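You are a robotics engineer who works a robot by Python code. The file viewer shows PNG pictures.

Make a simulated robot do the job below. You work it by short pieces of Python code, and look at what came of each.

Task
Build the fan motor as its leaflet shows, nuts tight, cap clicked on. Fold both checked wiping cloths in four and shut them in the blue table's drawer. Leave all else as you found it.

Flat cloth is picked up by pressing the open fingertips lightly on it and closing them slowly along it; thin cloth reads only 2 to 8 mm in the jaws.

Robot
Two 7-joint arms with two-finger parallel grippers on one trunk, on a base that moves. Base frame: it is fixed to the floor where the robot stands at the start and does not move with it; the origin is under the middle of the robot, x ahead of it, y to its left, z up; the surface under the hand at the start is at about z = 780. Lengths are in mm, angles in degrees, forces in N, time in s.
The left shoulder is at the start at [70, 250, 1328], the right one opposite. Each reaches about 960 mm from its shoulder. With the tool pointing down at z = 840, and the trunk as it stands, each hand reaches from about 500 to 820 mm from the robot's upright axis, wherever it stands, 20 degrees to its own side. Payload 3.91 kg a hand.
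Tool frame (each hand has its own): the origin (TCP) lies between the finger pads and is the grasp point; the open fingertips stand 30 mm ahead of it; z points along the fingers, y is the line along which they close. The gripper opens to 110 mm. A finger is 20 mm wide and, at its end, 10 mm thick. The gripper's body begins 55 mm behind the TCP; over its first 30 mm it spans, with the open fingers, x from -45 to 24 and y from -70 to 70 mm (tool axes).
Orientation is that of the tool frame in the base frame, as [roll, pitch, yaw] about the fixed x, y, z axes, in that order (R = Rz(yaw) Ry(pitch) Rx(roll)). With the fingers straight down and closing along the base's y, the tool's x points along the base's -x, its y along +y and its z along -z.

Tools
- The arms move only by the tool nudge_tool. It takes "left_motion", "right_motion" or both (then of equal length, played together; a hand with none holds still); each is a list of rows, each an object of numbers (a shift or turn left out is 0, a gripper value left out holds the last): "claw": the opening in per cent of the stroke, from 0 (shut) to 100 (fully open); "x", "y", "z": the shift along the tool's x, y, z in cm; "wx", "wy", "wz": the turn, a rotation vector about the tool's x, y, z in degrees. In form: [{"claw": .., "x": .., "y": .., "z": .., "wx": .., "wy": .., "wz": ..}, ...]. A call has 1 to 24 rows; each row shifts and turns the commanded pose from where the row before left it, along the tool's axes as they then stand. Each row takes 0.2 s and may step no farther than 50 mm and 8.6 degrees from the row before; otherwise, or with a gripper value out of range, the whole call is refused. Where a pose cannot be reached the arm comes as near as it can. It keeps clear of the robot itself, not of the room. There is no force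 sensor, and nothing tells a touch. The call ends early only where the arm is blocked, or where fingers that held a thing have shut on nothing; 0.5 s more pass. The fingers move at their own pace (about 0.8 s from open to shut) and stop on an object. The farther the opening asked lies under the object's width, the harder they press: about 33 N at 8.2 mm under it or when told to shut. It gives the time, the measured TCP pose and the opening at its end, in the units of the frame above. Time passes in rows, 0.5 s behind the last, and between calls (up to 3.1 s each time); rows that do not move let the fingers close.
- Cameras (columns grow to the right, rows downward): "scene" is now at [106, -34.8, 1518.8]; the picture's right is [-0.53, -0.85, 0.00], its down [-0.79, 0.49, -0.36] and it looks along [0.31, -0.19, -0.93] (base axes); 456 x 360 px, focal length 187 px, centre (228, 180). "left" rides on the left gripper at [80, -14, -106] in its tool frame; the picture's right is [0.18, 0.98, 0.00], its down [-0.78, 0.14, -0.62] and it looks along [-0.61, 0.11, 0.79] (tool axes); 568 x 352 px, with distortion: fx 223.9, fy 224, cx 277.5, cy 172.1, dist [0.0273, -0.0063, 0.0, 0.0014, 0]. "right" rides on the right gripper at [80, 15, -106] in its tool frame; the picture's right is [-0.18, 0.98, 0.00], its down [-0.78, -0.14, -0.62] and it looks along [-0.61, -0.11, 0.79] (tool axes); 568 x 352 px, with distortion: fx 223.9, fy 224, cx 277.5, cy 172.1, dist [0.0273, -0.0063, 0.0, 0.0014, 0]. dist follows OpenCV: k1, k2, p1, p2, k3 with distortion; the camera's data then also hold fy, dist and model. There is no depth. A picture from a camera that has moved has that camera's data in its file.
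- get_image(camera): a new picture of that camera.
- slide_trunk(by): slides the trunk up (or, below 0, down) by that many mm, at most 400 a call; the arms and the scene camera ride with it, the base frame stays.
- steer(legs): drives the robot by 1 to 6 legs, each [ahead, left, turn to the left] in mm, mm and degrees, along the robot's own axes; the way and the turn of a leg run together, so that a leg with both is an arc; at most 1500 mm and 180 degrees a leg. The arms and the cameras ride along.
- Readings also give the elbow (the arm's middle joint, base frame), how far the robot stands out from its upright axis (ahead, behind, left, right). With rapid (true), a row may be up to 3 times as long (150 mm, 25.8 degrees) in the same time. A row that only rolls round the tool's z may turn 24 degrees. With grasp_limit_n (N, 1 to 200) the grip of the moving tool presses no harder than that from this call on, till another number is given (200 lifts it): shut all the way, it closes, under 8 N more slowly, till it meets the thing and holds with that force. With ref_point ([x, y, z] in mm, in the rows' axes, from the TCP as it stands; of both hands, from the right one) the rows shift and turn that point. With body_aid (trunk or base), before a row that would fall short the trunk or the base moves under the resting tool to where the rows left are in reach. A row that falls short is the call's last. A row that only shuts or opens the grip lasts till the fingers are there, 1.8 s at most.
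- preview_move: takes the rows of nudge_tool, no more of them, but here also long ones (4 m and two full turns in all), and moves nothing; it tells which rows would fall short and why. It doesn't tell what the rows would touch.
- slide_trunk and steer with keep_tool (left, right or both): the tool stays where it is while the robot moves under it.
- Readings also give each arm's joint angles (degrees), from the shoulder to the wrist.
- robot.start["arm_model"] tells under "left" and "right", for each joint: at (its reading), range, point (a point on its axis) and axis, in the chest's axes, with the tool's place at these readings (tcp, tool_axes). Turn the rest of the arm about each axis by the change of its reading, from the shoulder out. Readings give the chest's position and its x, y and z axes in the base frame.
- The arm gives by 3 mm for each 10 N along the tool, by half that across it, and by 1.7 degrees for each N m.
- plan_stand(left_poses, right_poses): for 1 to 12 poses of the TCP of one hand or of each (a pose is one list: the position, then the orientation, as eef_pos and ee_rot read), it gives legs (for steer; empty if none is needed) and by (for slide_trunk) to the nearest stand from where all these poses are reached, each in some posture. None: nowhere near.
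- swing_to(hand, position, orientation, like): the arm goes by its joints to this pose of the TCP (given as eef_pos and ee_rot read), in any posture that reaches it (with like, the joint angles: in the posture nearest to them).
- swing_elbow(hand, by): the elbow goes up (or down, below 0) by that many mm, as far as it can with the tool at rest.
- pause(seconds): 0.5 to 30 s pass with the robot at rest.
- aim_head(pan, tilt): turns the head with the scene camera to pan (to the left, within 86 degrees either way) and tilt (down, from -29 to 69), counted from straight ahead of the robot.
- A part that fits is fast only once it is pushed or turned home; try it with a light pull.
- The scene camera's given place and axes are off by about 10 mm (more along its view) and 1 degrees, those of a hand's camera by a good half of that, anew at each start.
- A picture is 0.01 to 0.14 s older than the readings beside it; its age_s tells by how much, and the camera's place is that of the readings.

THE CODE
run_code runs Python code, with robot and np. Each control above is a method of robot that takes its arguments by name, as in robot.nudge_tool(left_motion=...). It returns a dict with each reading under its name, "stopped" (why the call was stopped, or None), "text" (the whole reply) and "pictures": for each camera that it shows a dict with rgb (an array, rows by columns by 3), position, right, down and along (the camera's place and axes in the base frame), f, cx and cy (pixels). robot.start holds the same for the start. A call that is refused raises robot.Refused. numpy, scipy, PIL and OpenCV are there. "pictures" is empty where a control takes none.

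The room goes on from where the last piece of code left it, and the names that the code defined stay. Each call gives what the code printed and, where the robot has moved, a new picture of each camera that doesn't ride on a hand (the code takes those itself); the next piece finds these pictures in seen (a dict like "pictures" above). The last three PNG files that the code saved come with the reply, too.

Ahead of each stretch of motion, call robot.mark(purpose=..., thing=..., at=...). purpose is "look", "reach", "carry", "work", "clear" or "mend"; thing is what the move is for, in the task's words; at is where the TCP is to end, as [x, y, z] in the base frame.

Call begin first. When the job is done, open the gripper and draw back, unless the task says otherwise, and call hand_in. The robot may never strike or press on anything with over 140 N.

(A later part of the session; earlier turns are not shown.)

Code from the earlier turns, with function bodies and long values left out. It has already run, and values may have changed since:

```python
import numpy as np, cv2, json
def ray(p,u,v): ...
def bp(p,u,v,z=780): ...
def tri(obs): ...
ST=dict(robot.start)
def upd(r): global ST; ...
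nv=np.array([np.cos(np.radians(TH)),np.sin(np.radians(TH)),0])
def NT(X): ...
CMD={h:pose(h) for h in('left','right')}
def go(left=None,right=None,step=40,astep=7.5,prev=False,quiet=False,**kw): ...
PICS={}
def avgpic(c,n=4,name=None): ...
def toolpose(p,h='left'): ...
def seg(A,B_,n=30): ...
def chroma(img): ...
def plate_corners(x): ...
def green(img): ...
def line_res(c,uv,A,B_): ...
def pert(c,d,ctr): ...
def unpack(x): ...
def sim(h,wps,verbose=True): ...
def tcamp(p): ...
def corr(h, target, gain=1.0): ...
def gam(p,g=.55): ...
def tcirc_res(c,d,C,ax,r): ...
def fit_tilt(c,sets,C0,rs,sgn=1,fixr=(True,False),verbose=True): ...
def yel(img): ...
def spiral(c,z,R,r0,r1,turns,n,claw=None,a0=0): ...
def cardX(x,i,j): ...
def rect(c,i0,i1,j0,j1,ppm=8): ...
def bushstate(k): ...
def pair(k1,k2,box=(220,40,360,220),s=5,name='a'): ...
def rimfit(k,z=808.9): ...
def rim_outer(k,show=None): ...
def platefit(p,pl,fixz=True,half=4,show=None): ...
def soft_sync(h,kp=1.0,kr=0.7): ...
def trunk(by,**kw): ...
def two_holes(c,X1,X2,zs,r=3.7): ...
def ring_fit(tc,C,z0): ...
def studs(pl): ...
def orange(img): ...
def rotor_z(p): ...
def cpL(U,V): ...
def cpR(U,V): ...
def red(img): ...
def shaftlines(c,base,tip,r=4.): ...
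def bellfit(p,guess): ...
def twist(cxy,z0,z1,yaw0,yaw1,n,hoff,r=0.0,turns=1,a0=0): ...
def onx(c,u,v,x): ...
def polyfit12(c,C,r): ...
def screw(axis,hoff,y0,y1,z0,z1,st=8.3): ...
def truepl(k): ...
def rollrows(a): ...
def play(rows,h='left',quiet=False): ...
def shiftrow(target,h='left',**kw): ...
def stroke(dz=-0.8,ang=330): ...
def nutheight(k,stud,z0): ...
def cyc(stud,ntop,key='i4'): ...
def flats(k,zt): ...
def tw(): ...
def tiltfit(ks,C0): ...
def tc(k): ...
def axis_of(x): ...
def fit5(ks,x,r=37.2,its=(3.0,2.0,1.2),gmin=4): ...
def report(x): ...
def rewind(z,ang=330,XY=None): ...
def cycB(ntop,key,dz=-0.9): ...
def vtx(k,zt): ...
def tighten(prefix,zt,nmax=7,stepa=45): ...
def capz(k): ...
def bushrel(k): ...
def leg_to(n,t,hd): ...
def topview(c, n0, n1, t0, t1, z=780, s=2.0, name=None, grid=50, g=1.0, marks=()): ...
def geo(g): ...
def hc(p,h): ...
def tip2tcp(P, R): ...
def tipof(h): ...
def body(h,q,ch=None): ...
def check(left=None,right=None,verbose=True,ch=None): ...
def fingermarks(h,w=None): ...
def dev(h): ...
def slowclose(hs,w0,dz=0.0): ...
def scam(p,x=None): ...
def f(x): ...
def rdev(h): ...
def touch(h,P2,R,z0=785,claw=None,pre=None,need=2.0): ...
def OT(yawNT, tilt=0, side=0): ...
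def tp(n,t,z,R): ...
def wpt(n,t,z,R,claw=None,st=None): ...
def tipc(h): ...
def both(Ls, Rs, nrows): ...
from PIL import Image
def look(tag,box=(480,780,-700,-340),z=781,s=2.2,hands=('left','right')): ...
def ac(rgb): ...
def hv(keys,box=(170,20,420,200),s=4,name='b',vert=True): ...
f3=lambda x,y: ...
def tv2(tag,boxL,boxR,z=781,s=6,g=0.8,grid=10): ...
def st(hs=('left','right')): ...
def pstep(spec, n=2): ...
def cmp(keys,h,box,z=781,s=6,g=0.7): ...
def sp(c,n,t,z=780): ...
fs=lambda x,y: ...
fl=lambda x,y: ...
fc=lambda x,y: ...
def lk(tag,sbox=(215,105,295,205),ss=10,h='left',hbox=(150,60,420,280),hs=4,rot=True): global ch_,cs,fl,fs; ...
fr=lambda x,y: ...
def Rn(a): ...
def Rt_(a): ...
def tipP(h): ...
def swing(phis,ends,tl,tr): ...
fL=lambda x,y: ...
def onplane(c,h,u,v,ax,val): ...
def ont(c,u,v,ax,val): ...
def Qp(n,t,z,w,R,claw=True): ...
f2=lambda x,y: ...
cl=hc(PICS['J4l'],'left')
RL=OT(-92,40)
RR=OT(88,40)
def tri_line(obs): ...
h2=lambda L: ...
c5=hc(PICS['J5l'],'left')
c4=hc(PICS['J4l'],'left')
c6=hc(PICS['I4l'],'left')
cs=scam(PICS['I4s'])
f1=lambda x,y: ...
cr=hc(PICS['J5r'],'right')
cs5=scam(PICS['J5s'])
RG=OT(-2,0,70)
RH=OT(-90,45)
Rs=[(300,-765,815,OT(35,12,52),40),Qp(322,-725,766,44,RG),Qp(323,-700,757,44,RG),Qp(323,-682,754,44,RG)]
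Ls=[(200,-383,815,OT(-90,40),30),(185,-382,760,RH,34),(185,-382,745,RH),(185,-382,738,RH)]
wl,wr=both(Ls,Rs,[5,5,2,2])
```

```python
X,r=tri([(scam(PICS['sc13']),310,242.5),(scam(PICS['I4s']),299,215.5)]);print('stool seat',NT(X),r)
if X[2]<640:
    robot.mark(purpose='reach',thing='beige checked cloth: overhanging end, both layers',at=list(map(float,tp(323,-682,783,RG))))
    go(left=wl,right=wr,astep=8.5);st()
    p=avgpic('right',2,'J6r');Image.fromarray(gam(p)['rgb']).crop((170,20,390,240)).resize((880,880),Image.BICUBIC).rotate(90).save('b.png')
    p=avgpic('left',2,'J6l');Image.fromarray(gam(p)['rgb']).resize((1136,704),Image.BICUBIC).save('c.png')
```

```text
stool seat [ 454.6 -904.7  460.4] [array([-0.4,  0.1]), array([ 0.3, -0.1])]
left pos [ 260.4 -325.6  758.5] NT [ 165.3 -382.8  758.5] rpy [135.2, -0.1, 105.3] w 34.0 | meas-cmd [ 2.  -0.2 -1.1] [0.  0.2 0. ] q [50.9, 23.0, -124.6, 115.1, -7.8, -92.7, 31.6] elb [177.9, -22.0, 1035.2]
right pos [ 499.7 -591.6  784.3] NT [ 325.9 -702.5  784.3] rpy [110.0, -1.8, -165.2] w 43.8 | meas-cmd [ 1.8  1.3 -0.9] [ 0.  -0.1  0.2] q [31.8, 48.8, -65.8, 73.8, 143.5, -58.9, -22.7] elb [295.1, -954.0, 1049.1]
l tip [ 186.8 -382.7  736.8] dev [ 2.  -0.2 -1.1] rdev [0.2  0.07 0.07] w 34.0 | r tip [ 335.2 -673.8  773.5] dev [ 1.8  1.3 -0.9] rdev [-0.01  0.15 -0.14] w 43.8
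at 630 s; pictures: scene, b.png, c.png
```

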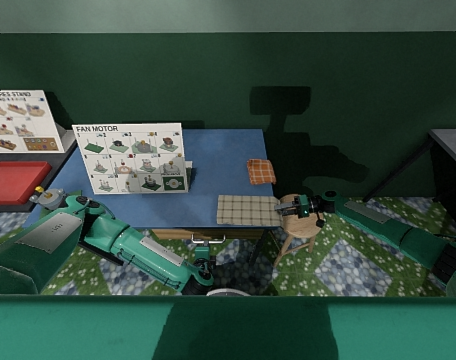

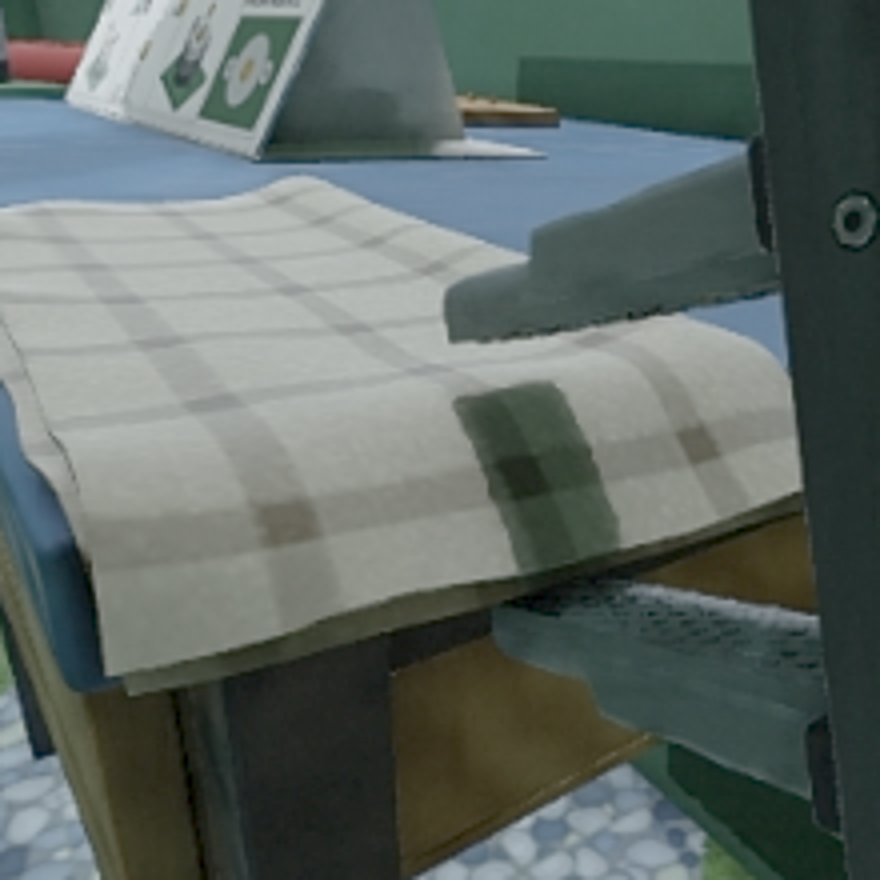

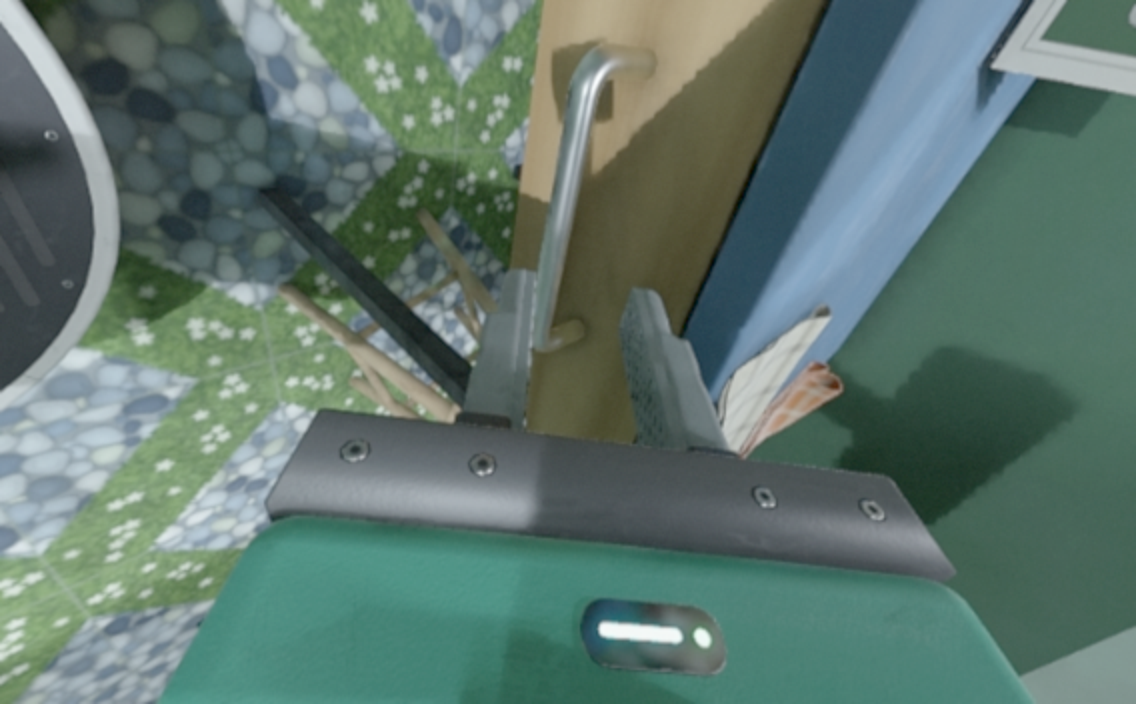

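```python
Rs=[Qp(323,-682,768,40,RG),Qp(323,-682,779,26,RG),Qp(323,-682,784,12,RG),Qp(323,-682,786,0,RG)]
_,wr=both([],Rs,[1,1,1,1]);go(right=wr,quiet=True);st(('right',))
p=avgpic('right',2,'J7r');Image.fromarray(gam(p)['rgb']).crop((170,20,390,240)).resize((880,880),Image.BICUBIC).rotate(90).save('b.png')
```

```text
r tip [ 334.3 -681.4  785.1] dev [ 1.8  1.1 -0.7] rdev [-0.2   0.21  0.05] w 3.5
at 631 s; pictures: scene, b.png
```

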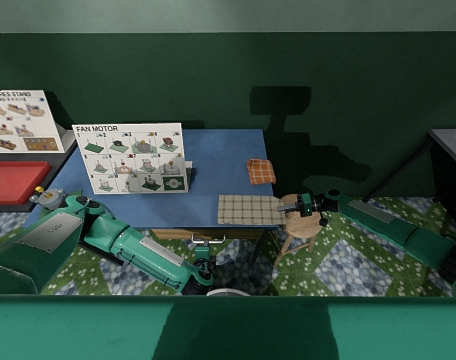

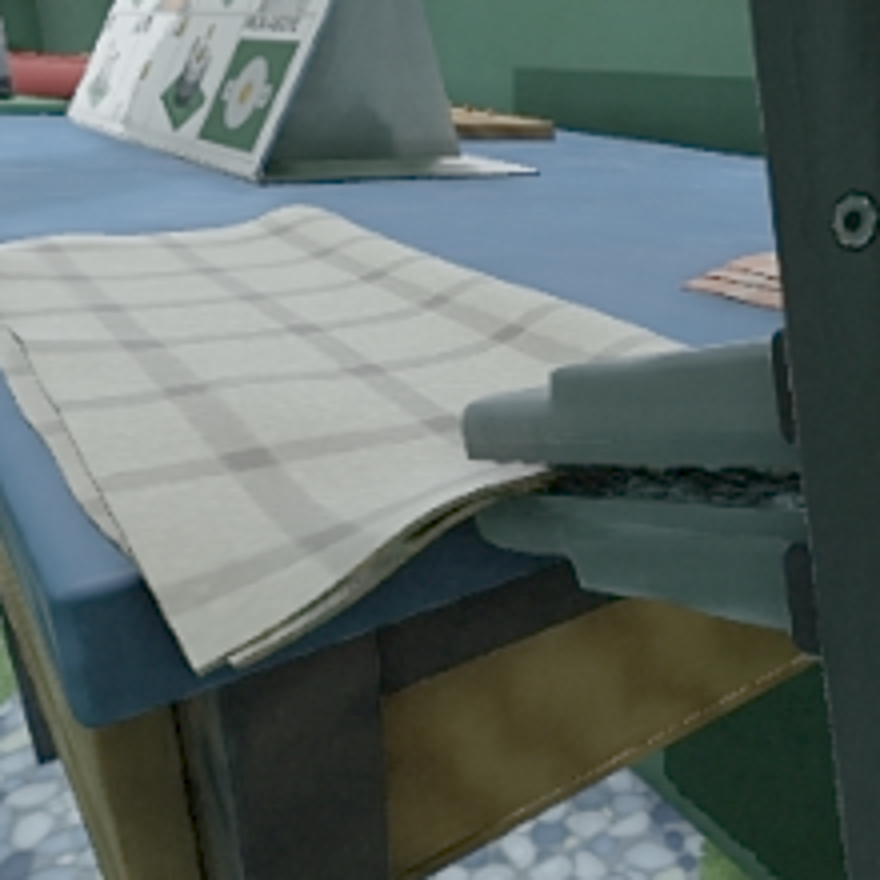

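```python
st('lr') if False else None
```

```text
at 631 s; pictures: none, as the robot has not moved
```

```python
st()
p=avgpic('scene',4,'K0s');Image.fromarray(gam(p)['rgb'].astype(np.uint8)).resize((1368,1080),Image.BICUBIC).save('c.png')
look('K0',box=(200,720,-800,-300),s=2.0)
```

```text
l tip [ 186.8 -382.6  736.8] dev [ 2.  -0.1 -1.1] rdev [0.2  0.07 0.07] w 34.0 | r tip [ 334.3 -681.4  785.1] dev [ 1.8  1.1 -0.7] rdev [-0.2   0.21  0.05] w 3.5
at 631 s; pictures: c.png, a.png, b.png
```

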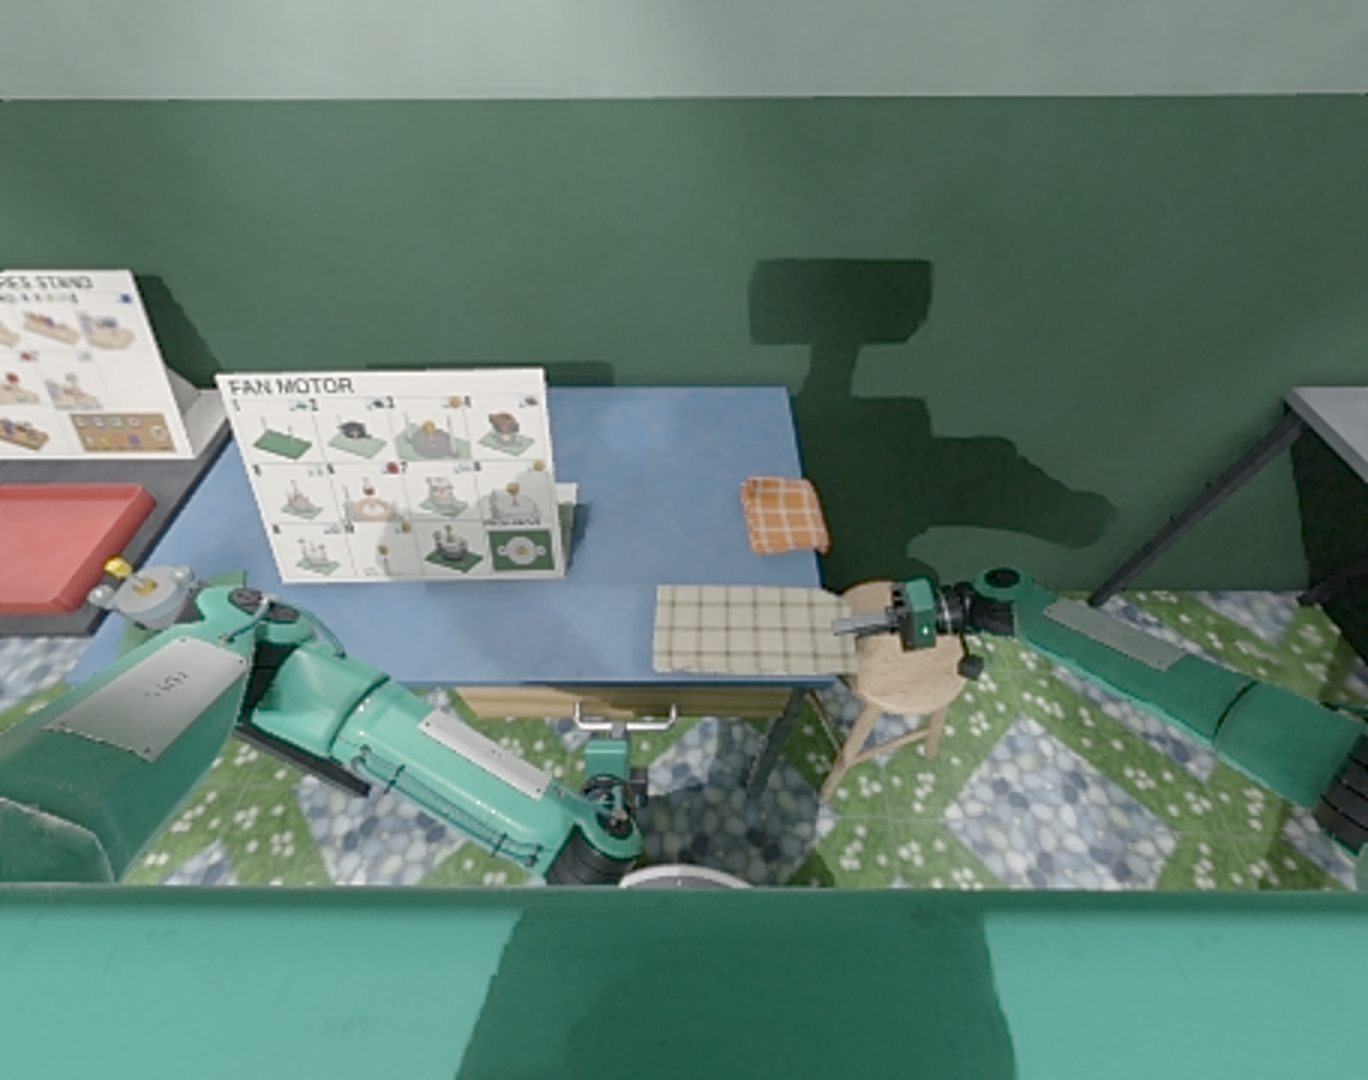

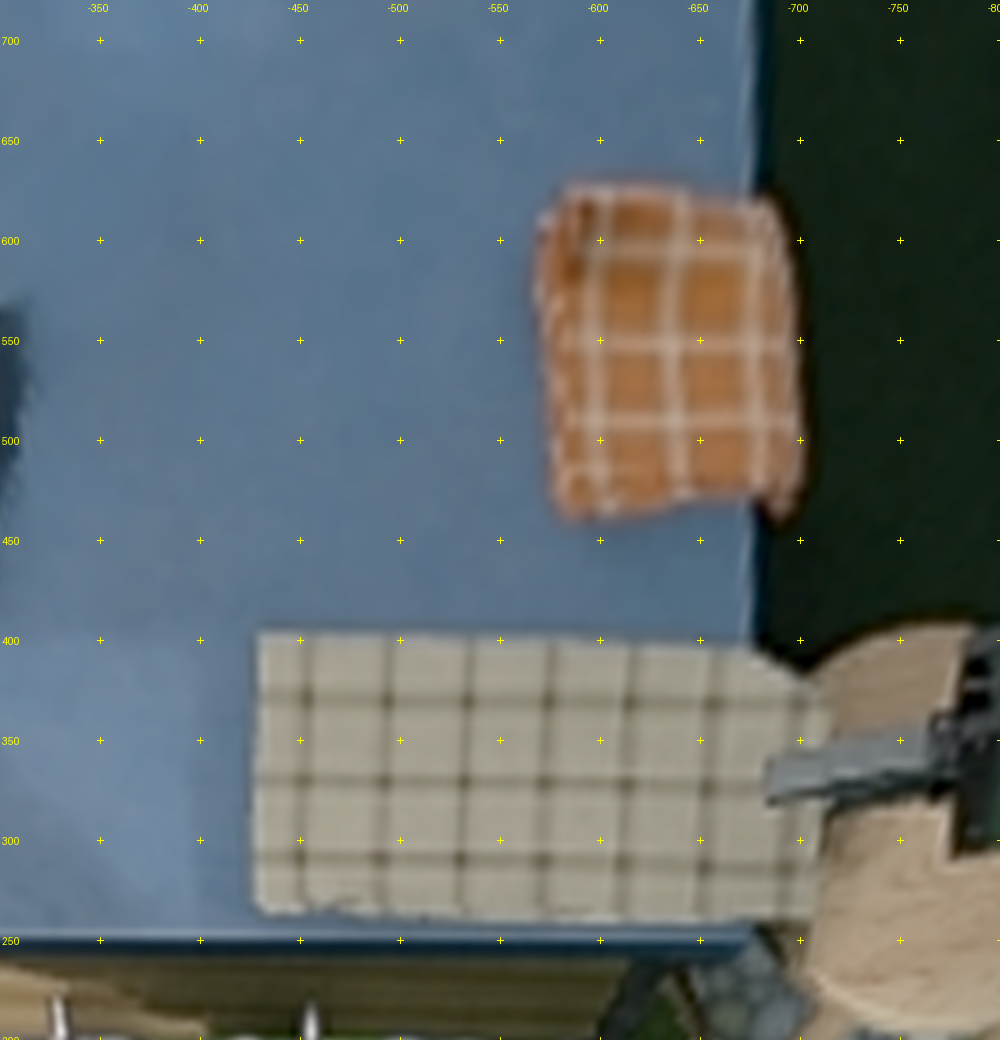

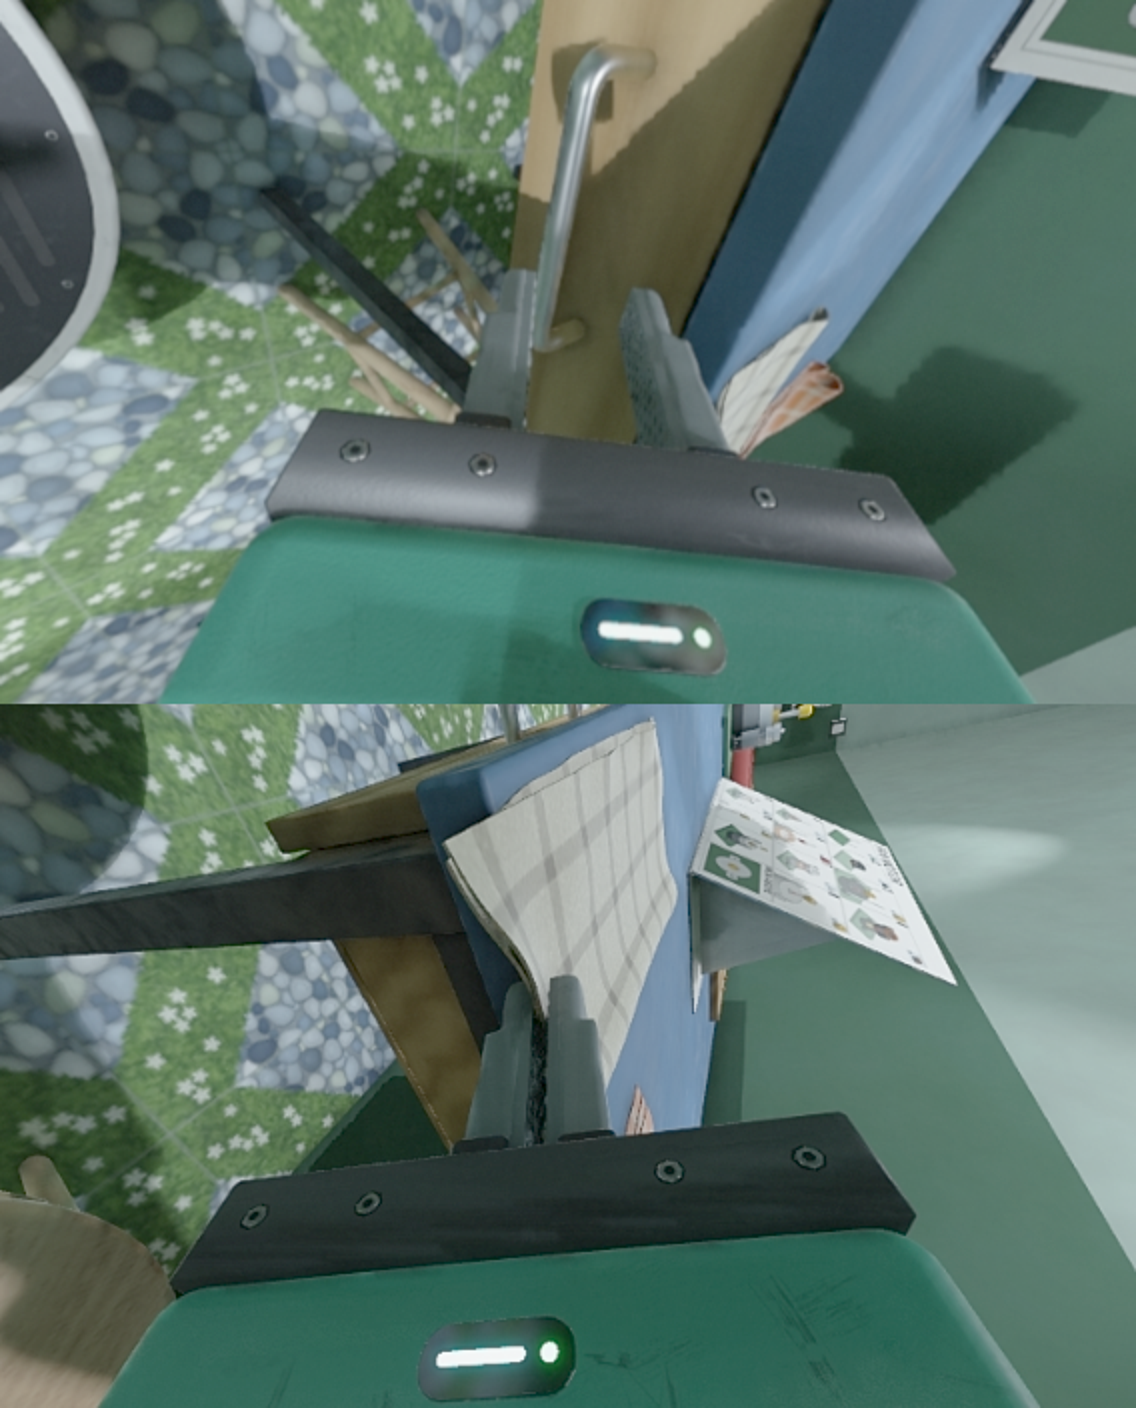

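```python
n=326
A=[wpt(n,-700,805,OT(-2,0,62),None,15.),wpt(n,-740,845,OT(-1,0,52),None,18.),wpt(n,-772,868,OT(0,0,42),None,15.)]
B=[wpt(n,-790,868,OT(0,0,40),None,15.),wpt(n,-760,882,OT(0,3,28),None,18.),wpt(n,-708,884,OT(0,6,10),None,18.),wpt(n,-660,866,OT(0,9,-8),None,18.),wpt(n,-625,832,OT(0,12,-22),None,15.),wpt(n,-600,799,OT(0,10,-38),None,15.)]
check(None,A+B)
go(right=A+B,prev=True)
print(ST['right_joint angles'])
```

```text
{'left': {'q': [51, 23, -125, 115, -8, -93, 32], 'err': np.float64(0.0), 'card': 246, 'over_table': -33}, 'right': {'q': [61, 17, -101, 92, 45, -108, 78], 'err': np.float64(0.0), 'card': 210, 'over_table': -18}} arms 77
Traceback (most recent call last):
  File "code337", line 5, in <module>
    go(right=A+B,prev=True)
    ~~^^^^^^^^^^^^^^^^^^^^^
  File "code4", line 65, in go
    r=robot.preview_move(**{h+'_motion':rows[h] for h in rows});print(N,'rows:',r['text']);return r
Refused: the rows must be a list of 1 to 24 entries
at 631 s; pictures: none, as the robot has not moved
```

```python
_=go(right=[w[:3] for w in A+B],prev=True)
print(ST['right_joint angles']); print([ (j['range']) for j in robot.start['arm_model']['right']['joints']] if 'joints' in robot.start['arm_model']['right'] else robot.start['arm_model']['right'].keys())
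```

```text
20 rows: every row is in reach
[31.7, 50.2, -65.1, 75.3, 143.5, -59.4, -21.7]
dict_keys(['at', 'range', 'point', 'axis', 'slides', 'tcp', 'tool_axes'])
at 631 s; pictures: scene
```

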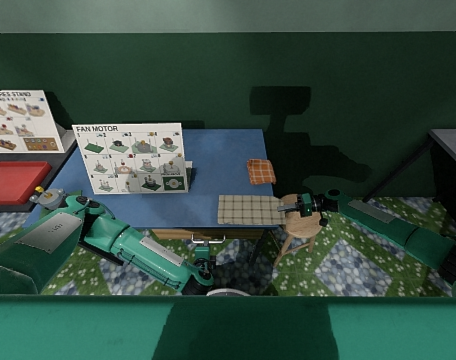

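```python
robot.mark(purpose='work',thing='beige checked cloth (second fold)',at=tp(n,-600,799,OT(0,10,-38)).tolist())
go(right=A)
st(['right'])
look('K1',box=(200,520,-820,-400),s=2.5,hands=('right',))
```

```text
right pos [ 525.1 -677.5  889.8] NT [ 327.7 -792.   889.8] rpy [138.2, -0.2, -164.7] w 3.2 | meas-cmd [ 1.5  0.9 -0.9] [-0.2  0.1  0. ] q [49.7, 67.0, -74.9, 95.3, 117.0, -55.4, 7.5] elb [296.8, -1027.1, 1169.9]
r tip [ 327.6 -771.7  867. ] dev [ 1.5  0.9 -0.9] rdev [0.2  0.15 0.13] w 3.2
at 634 s; pictures: scene, a.png, b.png
```

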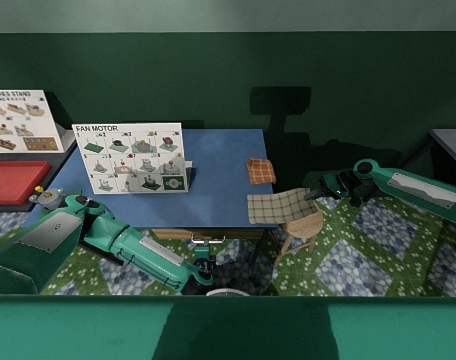

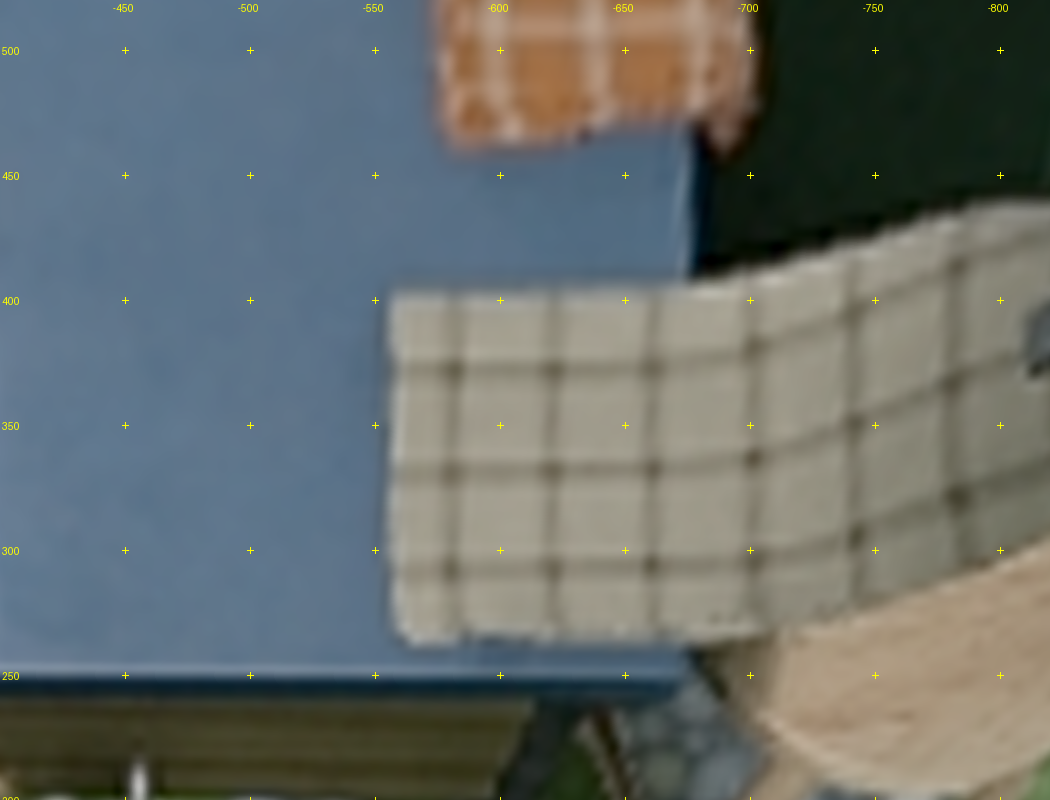

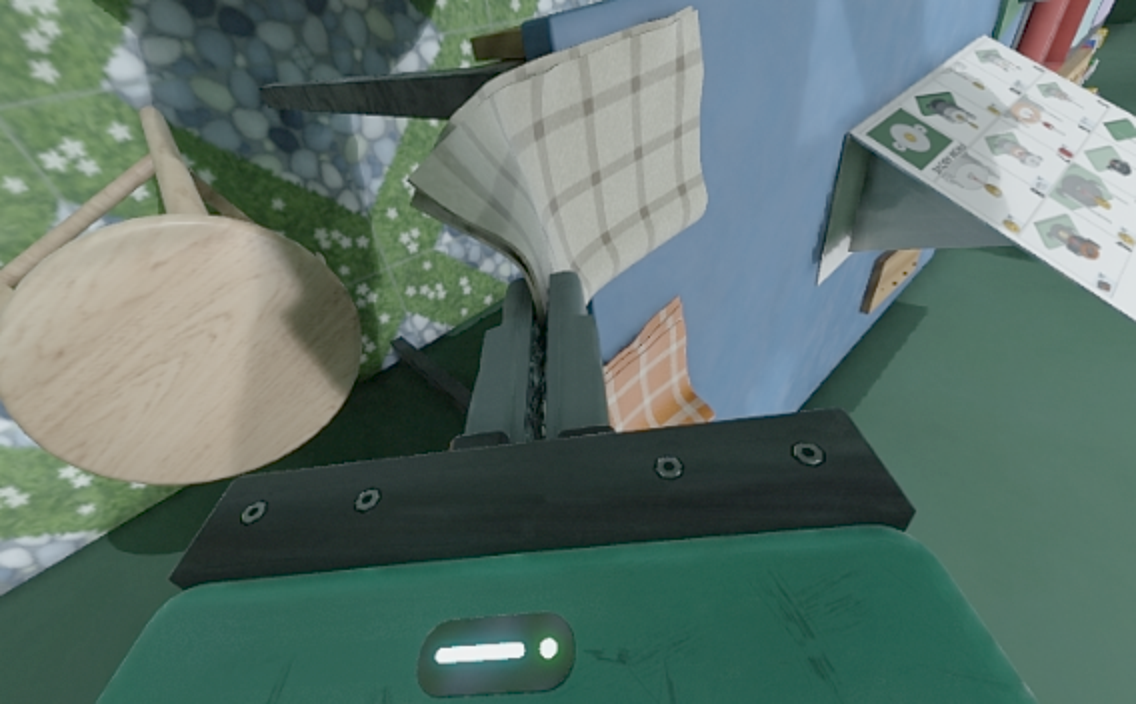

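```python
B=[wpt(n,-780,870,OT(0,0,40),None,15.),wpt(n,-752,884,OT(0,3,28),None,18.),wpt(n,-702,886,OT(0,6,10),None,18.),wpt(n+1,-655,868,OT(0,9,-8),None,18.),wpt(n+2,-620,834,OT(0,12,-22),None,15.)]
go(right=B)
st(['right'])
look('K2',box=(200,520,-820,-400),s=2.5,hands=('right',))
```

```text
right pos [ 472.2 -500.6  861. ] NT [ 323.4 -607.5  861. ] rpy [-157.3, 10.9, -160.1] w 3.2 | meas-cmd [ 1.3  1.7 -0.8] [-0.3  0.1 -0. ] q [65.4, 29.3, -98.2, 105.4, 47.8, -97.0, 79.0] elb [432.0, -802.0, 1126.0]
r tip [ 320.4 -619.5  831.5] dev [ 1.3  1.7 -0.8] rdev [ 0.25  0.18 -0.13] w 3.2
at 638 s; pictures: scene, a.png, b.png
```

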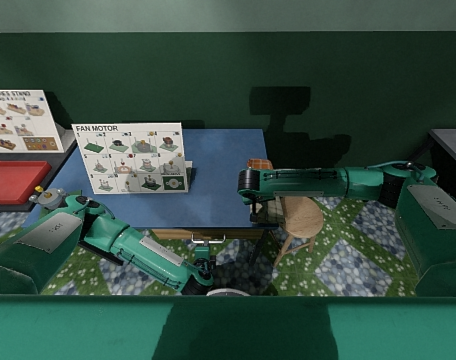

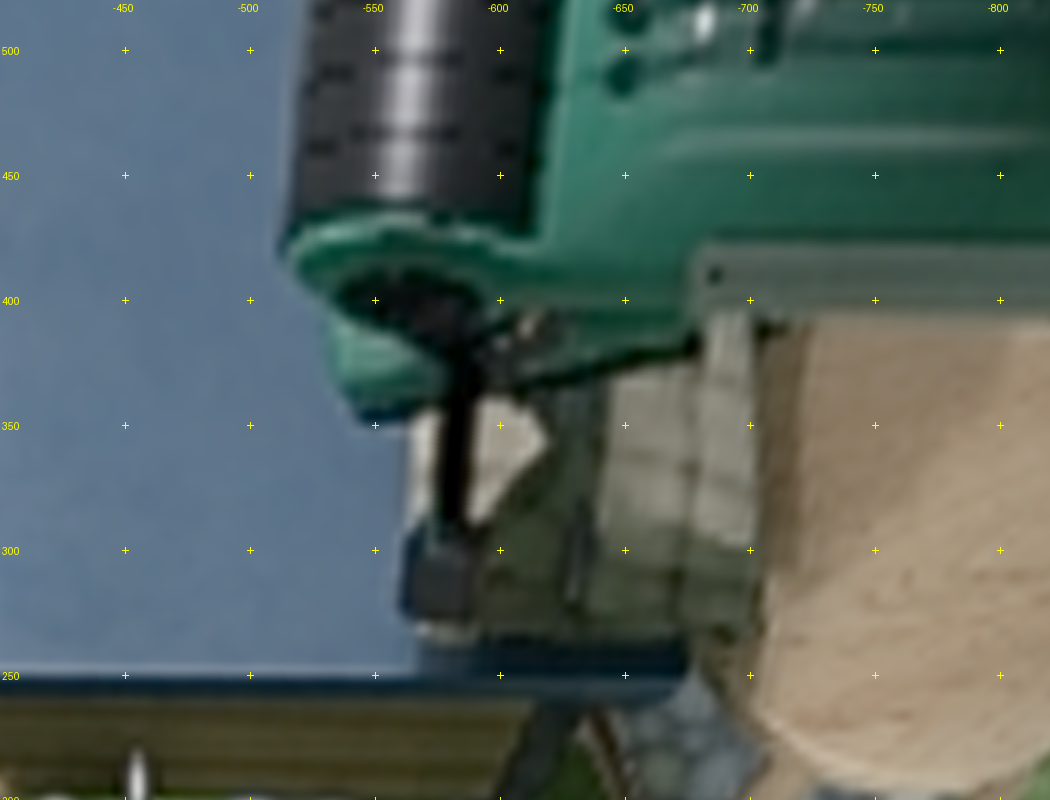

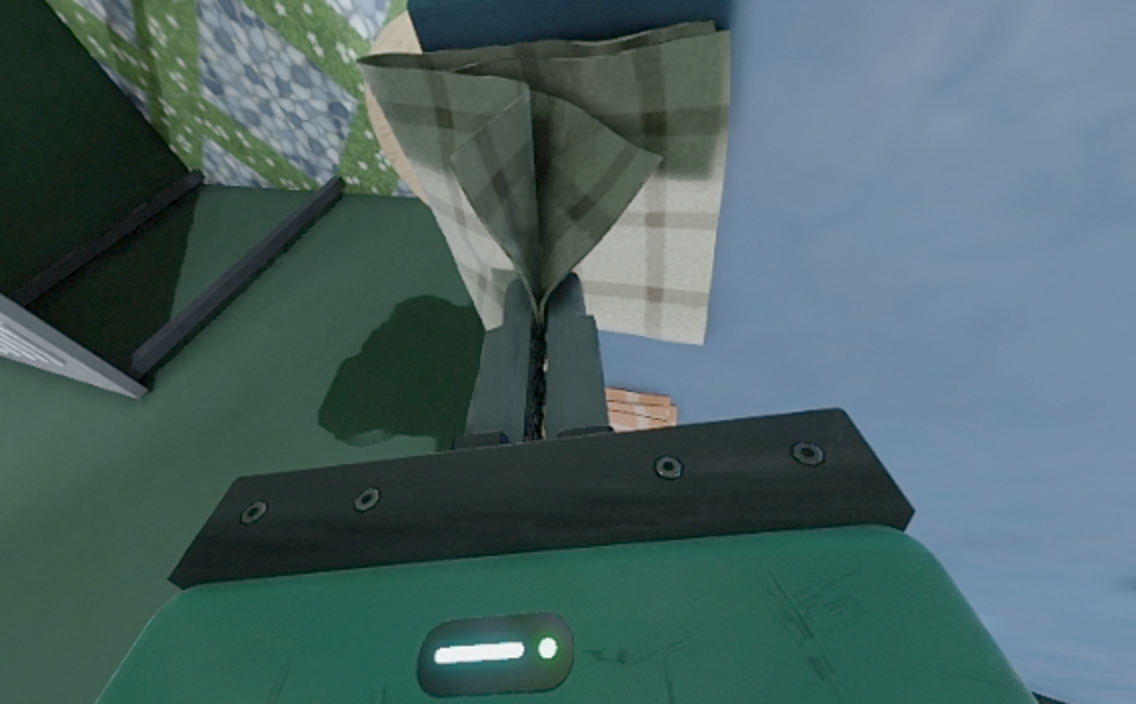

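```python
c=hc(PICS['K2r'],'right')
f=lambda x,y:(x/2-.5,y/2-.5)
for nm,px in(('near corner upper layer',(730,31)),('near corner lower',(713,21)),('far corner',(705,344)),('mid end',(722,190))): print(nm,ont(c,*f(*px),2,782))
P=NT(tipP('right')-CMD['right'][1][:,2]*22);print('pinch',P)
for nm,px in(('c3',(661,158)),('c4',(451,159)),('sep',(529,86)),('loop',(358,60))):
    for nn in(255,260,265,270,280):
        X=ont(c,*f(*px),0,nn);print(nm,X,round(np.linalg.norm(X-P),1))
hv(['K2r'],box=(160,0,390,190),s=5)
```

```text
near corner upper layer [ 267.7 -571.5  782. ]
near corner lower [ 265.  -576.2  782. ]
far corner [ 403.2 -566.5  782. ]
mid end [ 316.5 -567.9  782. ]
pinch [ 323.4 -611.9  854. ]
c3 [ 255.  -571.8  870.9] 81.1
c3 [ 260.  -573.6  862. ] 74.5
c3 [ 265.  -575.4  853.1] 68.9
c3 [ 270.  -577.2  844.1] 64.4
c3 [ 280.  -580.8  826.3] 60.2
c4 [ 255.  -607.7  872.7] 71.0
c4 [ 260.  -614.6  864.1] 64.3
c4 [ 265.  -621.4  855.4] 59.2
c4 [ 270.  -628.2  846.7] 56.3
c4 [ 280.  -641.9  829.4] 58.2
sep [ 255.  -604.5  844.2] 69.5
sep [ 260.  -610.9  831.6] 67.2
sep [ 265.  -617.2  818.9] 68.3
sep [ 270.  -623.6  806.2] 72.6
sep [ 280.  -636.4  780.9] 88.5
loop [ 255.  -664.6  824.3] 91.3
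loop [ 260.  -679.4  808.8] 103.0
loop [ 265.  -694.2  793.4] 117.7
loop [ 270.  -709.   777.9] 134.4
loop [ 280.  -738.5  747. ] 171.3
at 638 s; pictures: b.png
```

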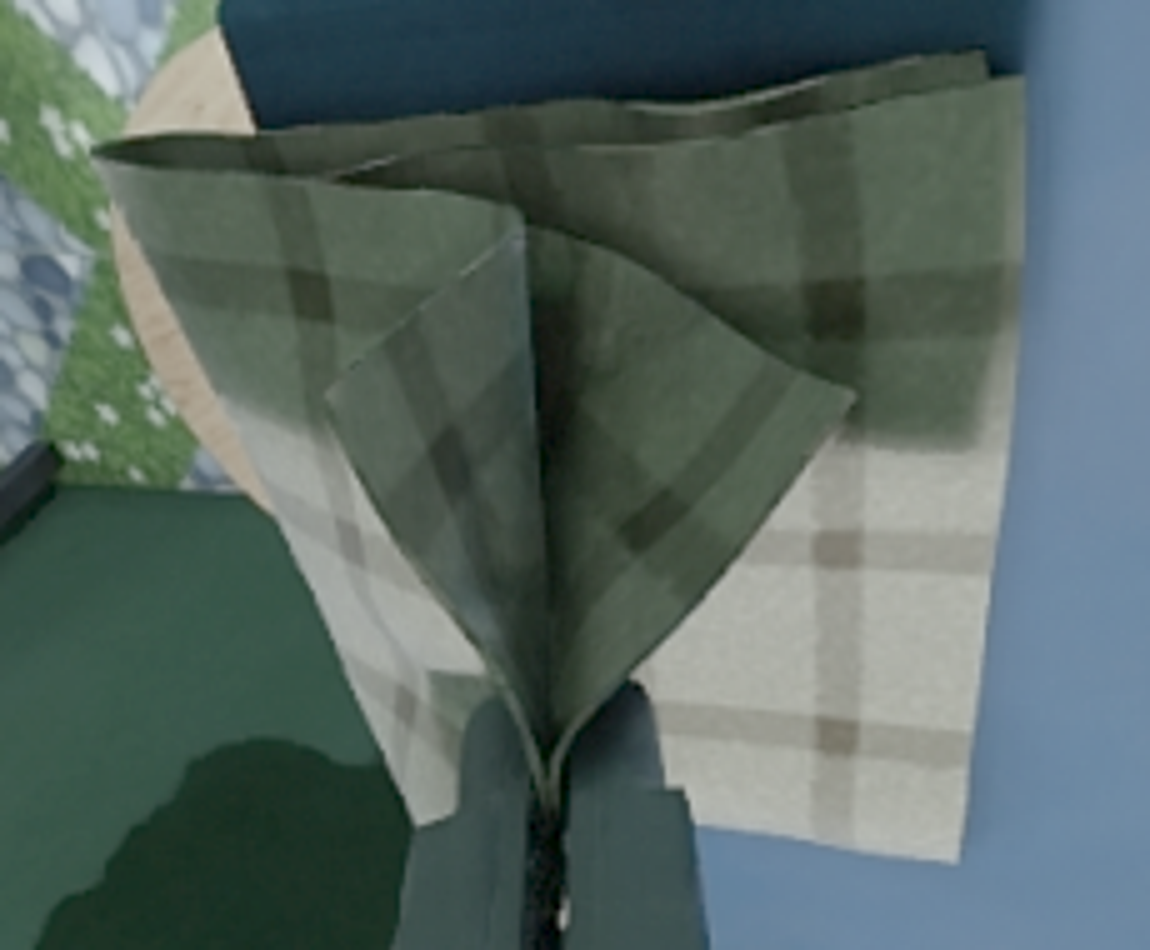

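```python
p=PICS['K2r'];tp_,R_=toolpose(p,'right')
for px in((548,800),(548,820),(548,760)):
    u,v=160+px[0]/5-.5,px[1]/5-.5
    d=R_.T@ray(c,u,v);o=R_.T@(c['position']-tp_)
    X=o+d*(10-o[0])/d[0];print(px,X.round(1),'depth',round(30.6-X[2],1))
```

```text
(548, 800) [10.  -0.4  3.4] depth 27.2
(548, 820) [10.  -0.3 -0.7] depth 31.3
(548, 760) [10.  -0.6 12.1] depth 18.5
at 638 s; pictures: none, as the robot has not moved
```

```python
Lnd=[wpt(329,-604,815,OT(0,8,-36),None,12.),wpt(330,-597,800,OT(0,5,-47),None,10.)]
r=go(right=[w[:3] for w in Lnd],prev=True);check(None,Lnd)
if 'every row' in r['text']:
    go(right=Lnd);st(['right']);look('K3',box=(200,520,-820,-400),s=2.5,hands=('right',));hv(['K3r'],box=(140,0,400,200),s=4)
```

```text
4 rows: every row is in reach
{'left': {'q': [51, 23, -125, 115, -8, -93, 31], 'err': np.float64(0.0), 'card': 246, 'over_table': -33}, 'right': {'q': [63, 11, -105, 83, 51, -113, 77], 'err': np.float64(0.0), 'card': 179, 'over_table': 25}} arms 67
right pos [ 468.8 -465.7  820.2] NT [ 329.3 -572.9  820.2] rpy [-132.9, 3.4, -161.0] w 3.2 | meas-cmd [ 1.4  2.3 -0.6] [0. 0. 0.] q [67.9, 9.5, -111.9, 82.7, 57.8, -109.3, 80.9] elb [437.0, -665.0, 1122.9]
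r tip [ 322.6 -595.8  798.8] dev [ 1.4  2.3 -0.6] rdev [-0.01 -0.02 -0.03] w 3.2
at 639 s; pictures: scene, a.png, b.png
```

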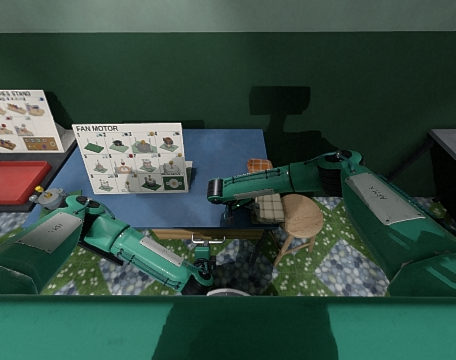

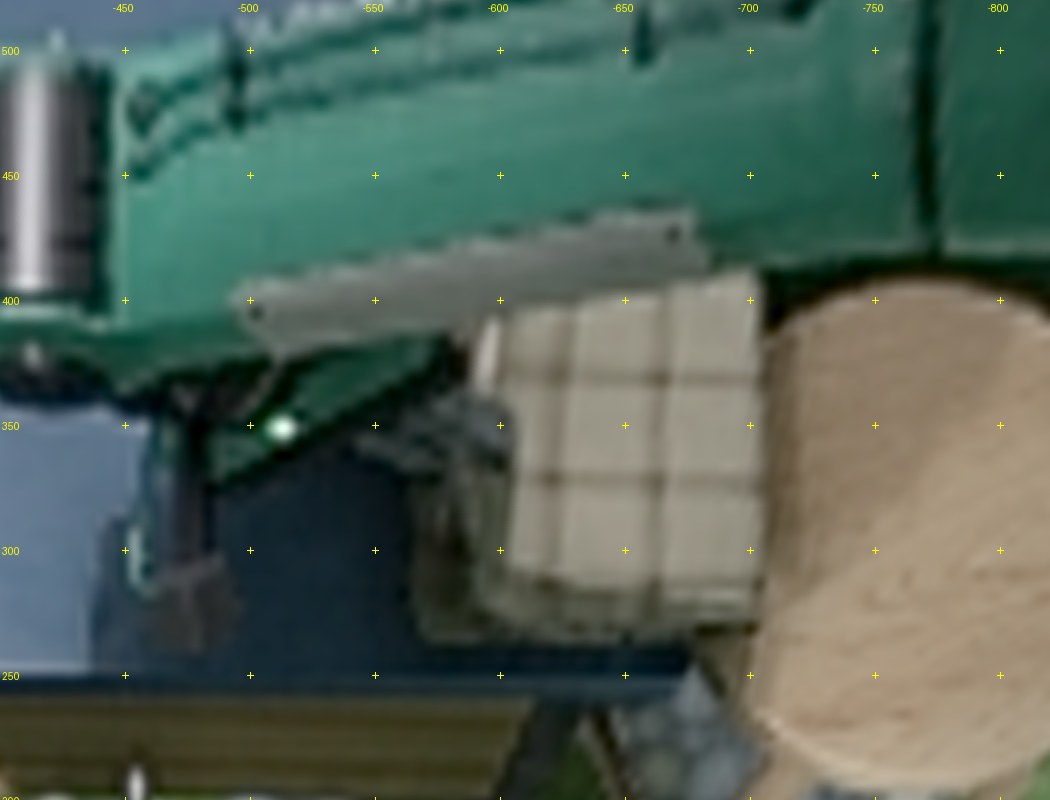

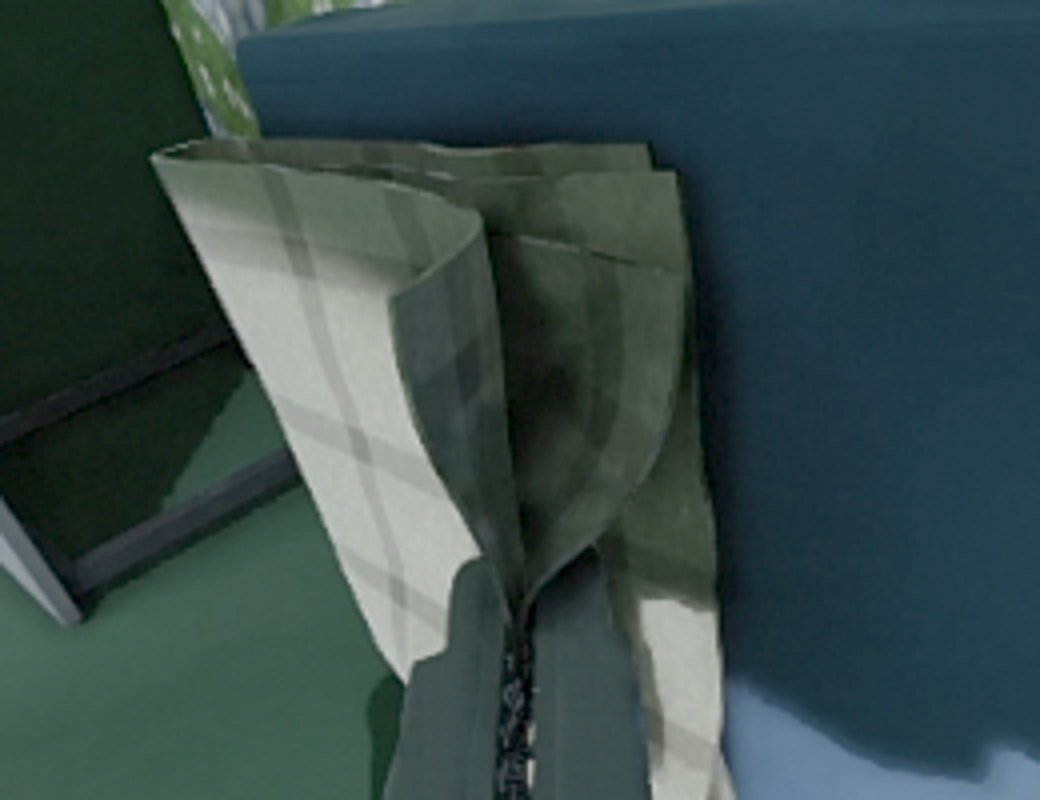

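```python
c=hc(PICS['K3r'],'right');print(NT(c['position']))
f=lambda x,y:(140+x/4-.5,y/4-.5)
P=NT(tipP('right')-CMD['right'][1][:,2]*26);print('pinch',P)
for nm,px in(('L1',(646,144)),('L2',(676,172))): print(nm,ont(c,*f(*px),2,782))
for nm,px in(('c3',(688,274)),('c4',(392,299)),('root',(484,215)),('edge4',(385,183)),('edge3',(490,235)),('loop',(152,158))):
    for nn in(260,265,270,275,280):
        X=ont(c,*f(*px),0,nn);print(nm,X,round(np.linalg.norm(X-P),1))
p=avgpic('scene',10,'K3s');Image.fromarray(ac(gam(p)['rgb'][180:235,235:300])).resize((65*16,55*16),Image.BICUBIC).save('a.png')
```

```text
[ 236.  -489.7  874.4]
pinch [ 327.7 -578.1  817.7]
L1 [ 264.7 -575.8  782. ]
L2 [ 267.5 -571.3  782. ]
c3 [ 260.  -534.4  823.2] 80.8
c3 [ 265.  -543.8  812.5] 71.7
c3 [ 270.  -553.1  801.8] 64.9
c3 [ 275.  -562.5  791.1] 61.1
c3 [ 280.  -571.8  780.4] 60.9
c4 [ 260.  -554.8  835.4] 73.8
c4 [ 265.  -568.3  827.3] 64.2
c4 [ 270.  -581.9  819.1] 57.8
c4 [ 275.  -595.5  811. ] 55.9
c4 [ 280.  -609.1  802.9] 58.8
root [ 260.  -563.2  818.2] 69.3
root [ 265.  -578.6  806.5] 63.7
root [ 270.  -593.9  794.7] 64.1
root [ 275.  -609.3  783. ] 70.4
root [ 280.  -624.6  771.3] 81.2
edge4 [ 260.  -585.5  813.8] 68.2
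edge4 [ 265.  -605.5  801.1] 70.4
edge4 [ 270.  -625.5  788.5] 80.2
edge4 [ 275.  -645.5  775.8] 95.3
edge4 [ 280.  -665.5  763.2] 113.5
edge3 [ 260.  -558.   821.9] 70.7
edge3 [ 265.  -572.3  811. ] 63.3
edge3 [ 270.  -586.6  800.1] 60.9
edge3 [ 275.  -600.8  789.1] 64.1
edge3 [ 280.  -615.1  778.2] 72.1
loop [ 260.  -644.2  815.1] 94.7
loop [ 265.  -676.4  802.7] 117.6
loop [ 270.  -708.7  790.3] 145.4
loop [ 275.  -740.9  778. ] 175.7
loop [ 280.  -773.1  765.6] 207.4
at 639 s; pictures: a.png
```

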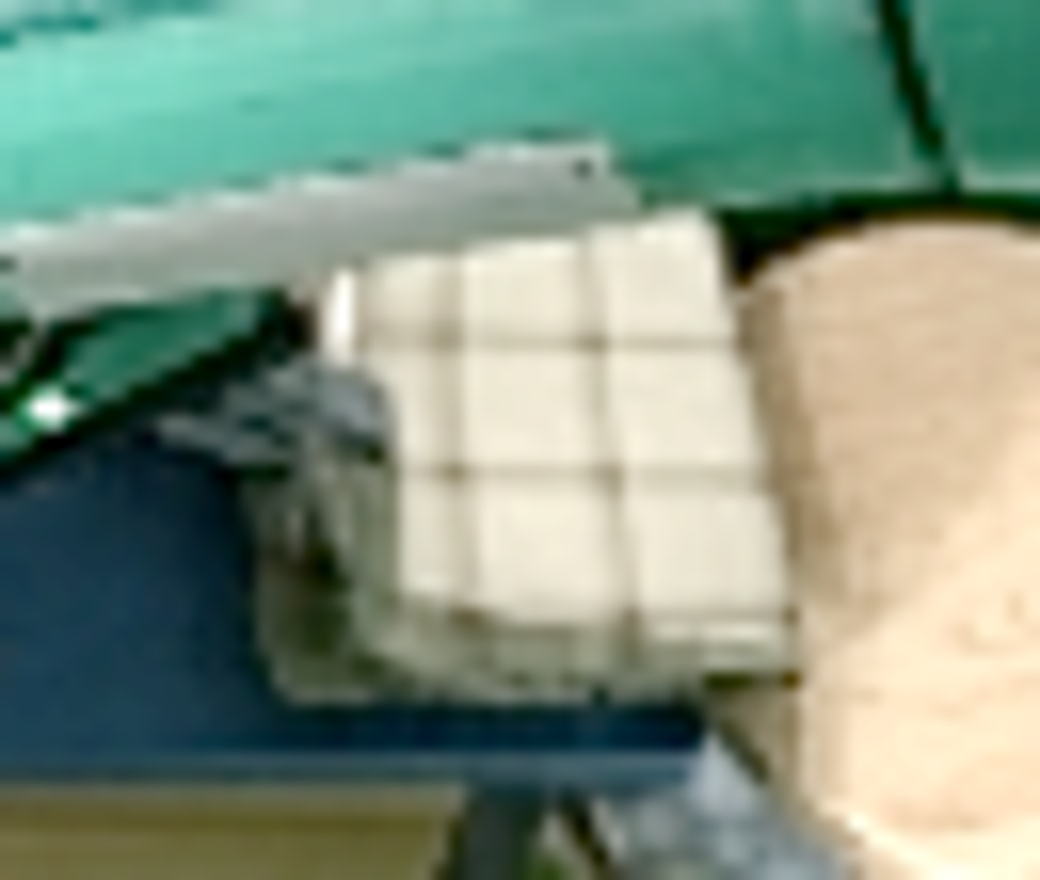

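```python
robot.mark(purpose='clear',thing='beige checked cloth',at=tp(330,-560,860,OT(0,5,-30)).tolist())
R47=OT(0,5,-47)
go(right=[wpt(330,-596.5,800,R47,15.),wpt(330,-596,800,R47,15.),wpt(330,-578,809,R47,None,10.),wpt(330,-553,828,OT(0,5,-44),None,15.),wpt(330,-555,870,OT(0,5,-30),None,25.)])
st(['right']);look('K4',box=(200,520,-820,-400),s=2.5,hands=('right',))
```

```text
right pos [ 459.6 -433.4  895.6] NT [ 328.9 -539.3  895.6] rpy [-149.7, 4.4, -161.9] w 15.2 | meas-cmd [ 1.4  0.9 -0.8] [-0.2 -0.1  0.3] q [80.6, 13.2, -111.8, 95.6, 70.4, -97.2, 86.0] elb [465.1, -684.1, 1206.9]
r tip [ 322.4 -555.1  868.5] dev [ 1.4  0.9 -0.8] rdev [ 0.18 -0.21 -0.22] w 15.2
at 643 s; pictures: scene, a.png, b.png
```

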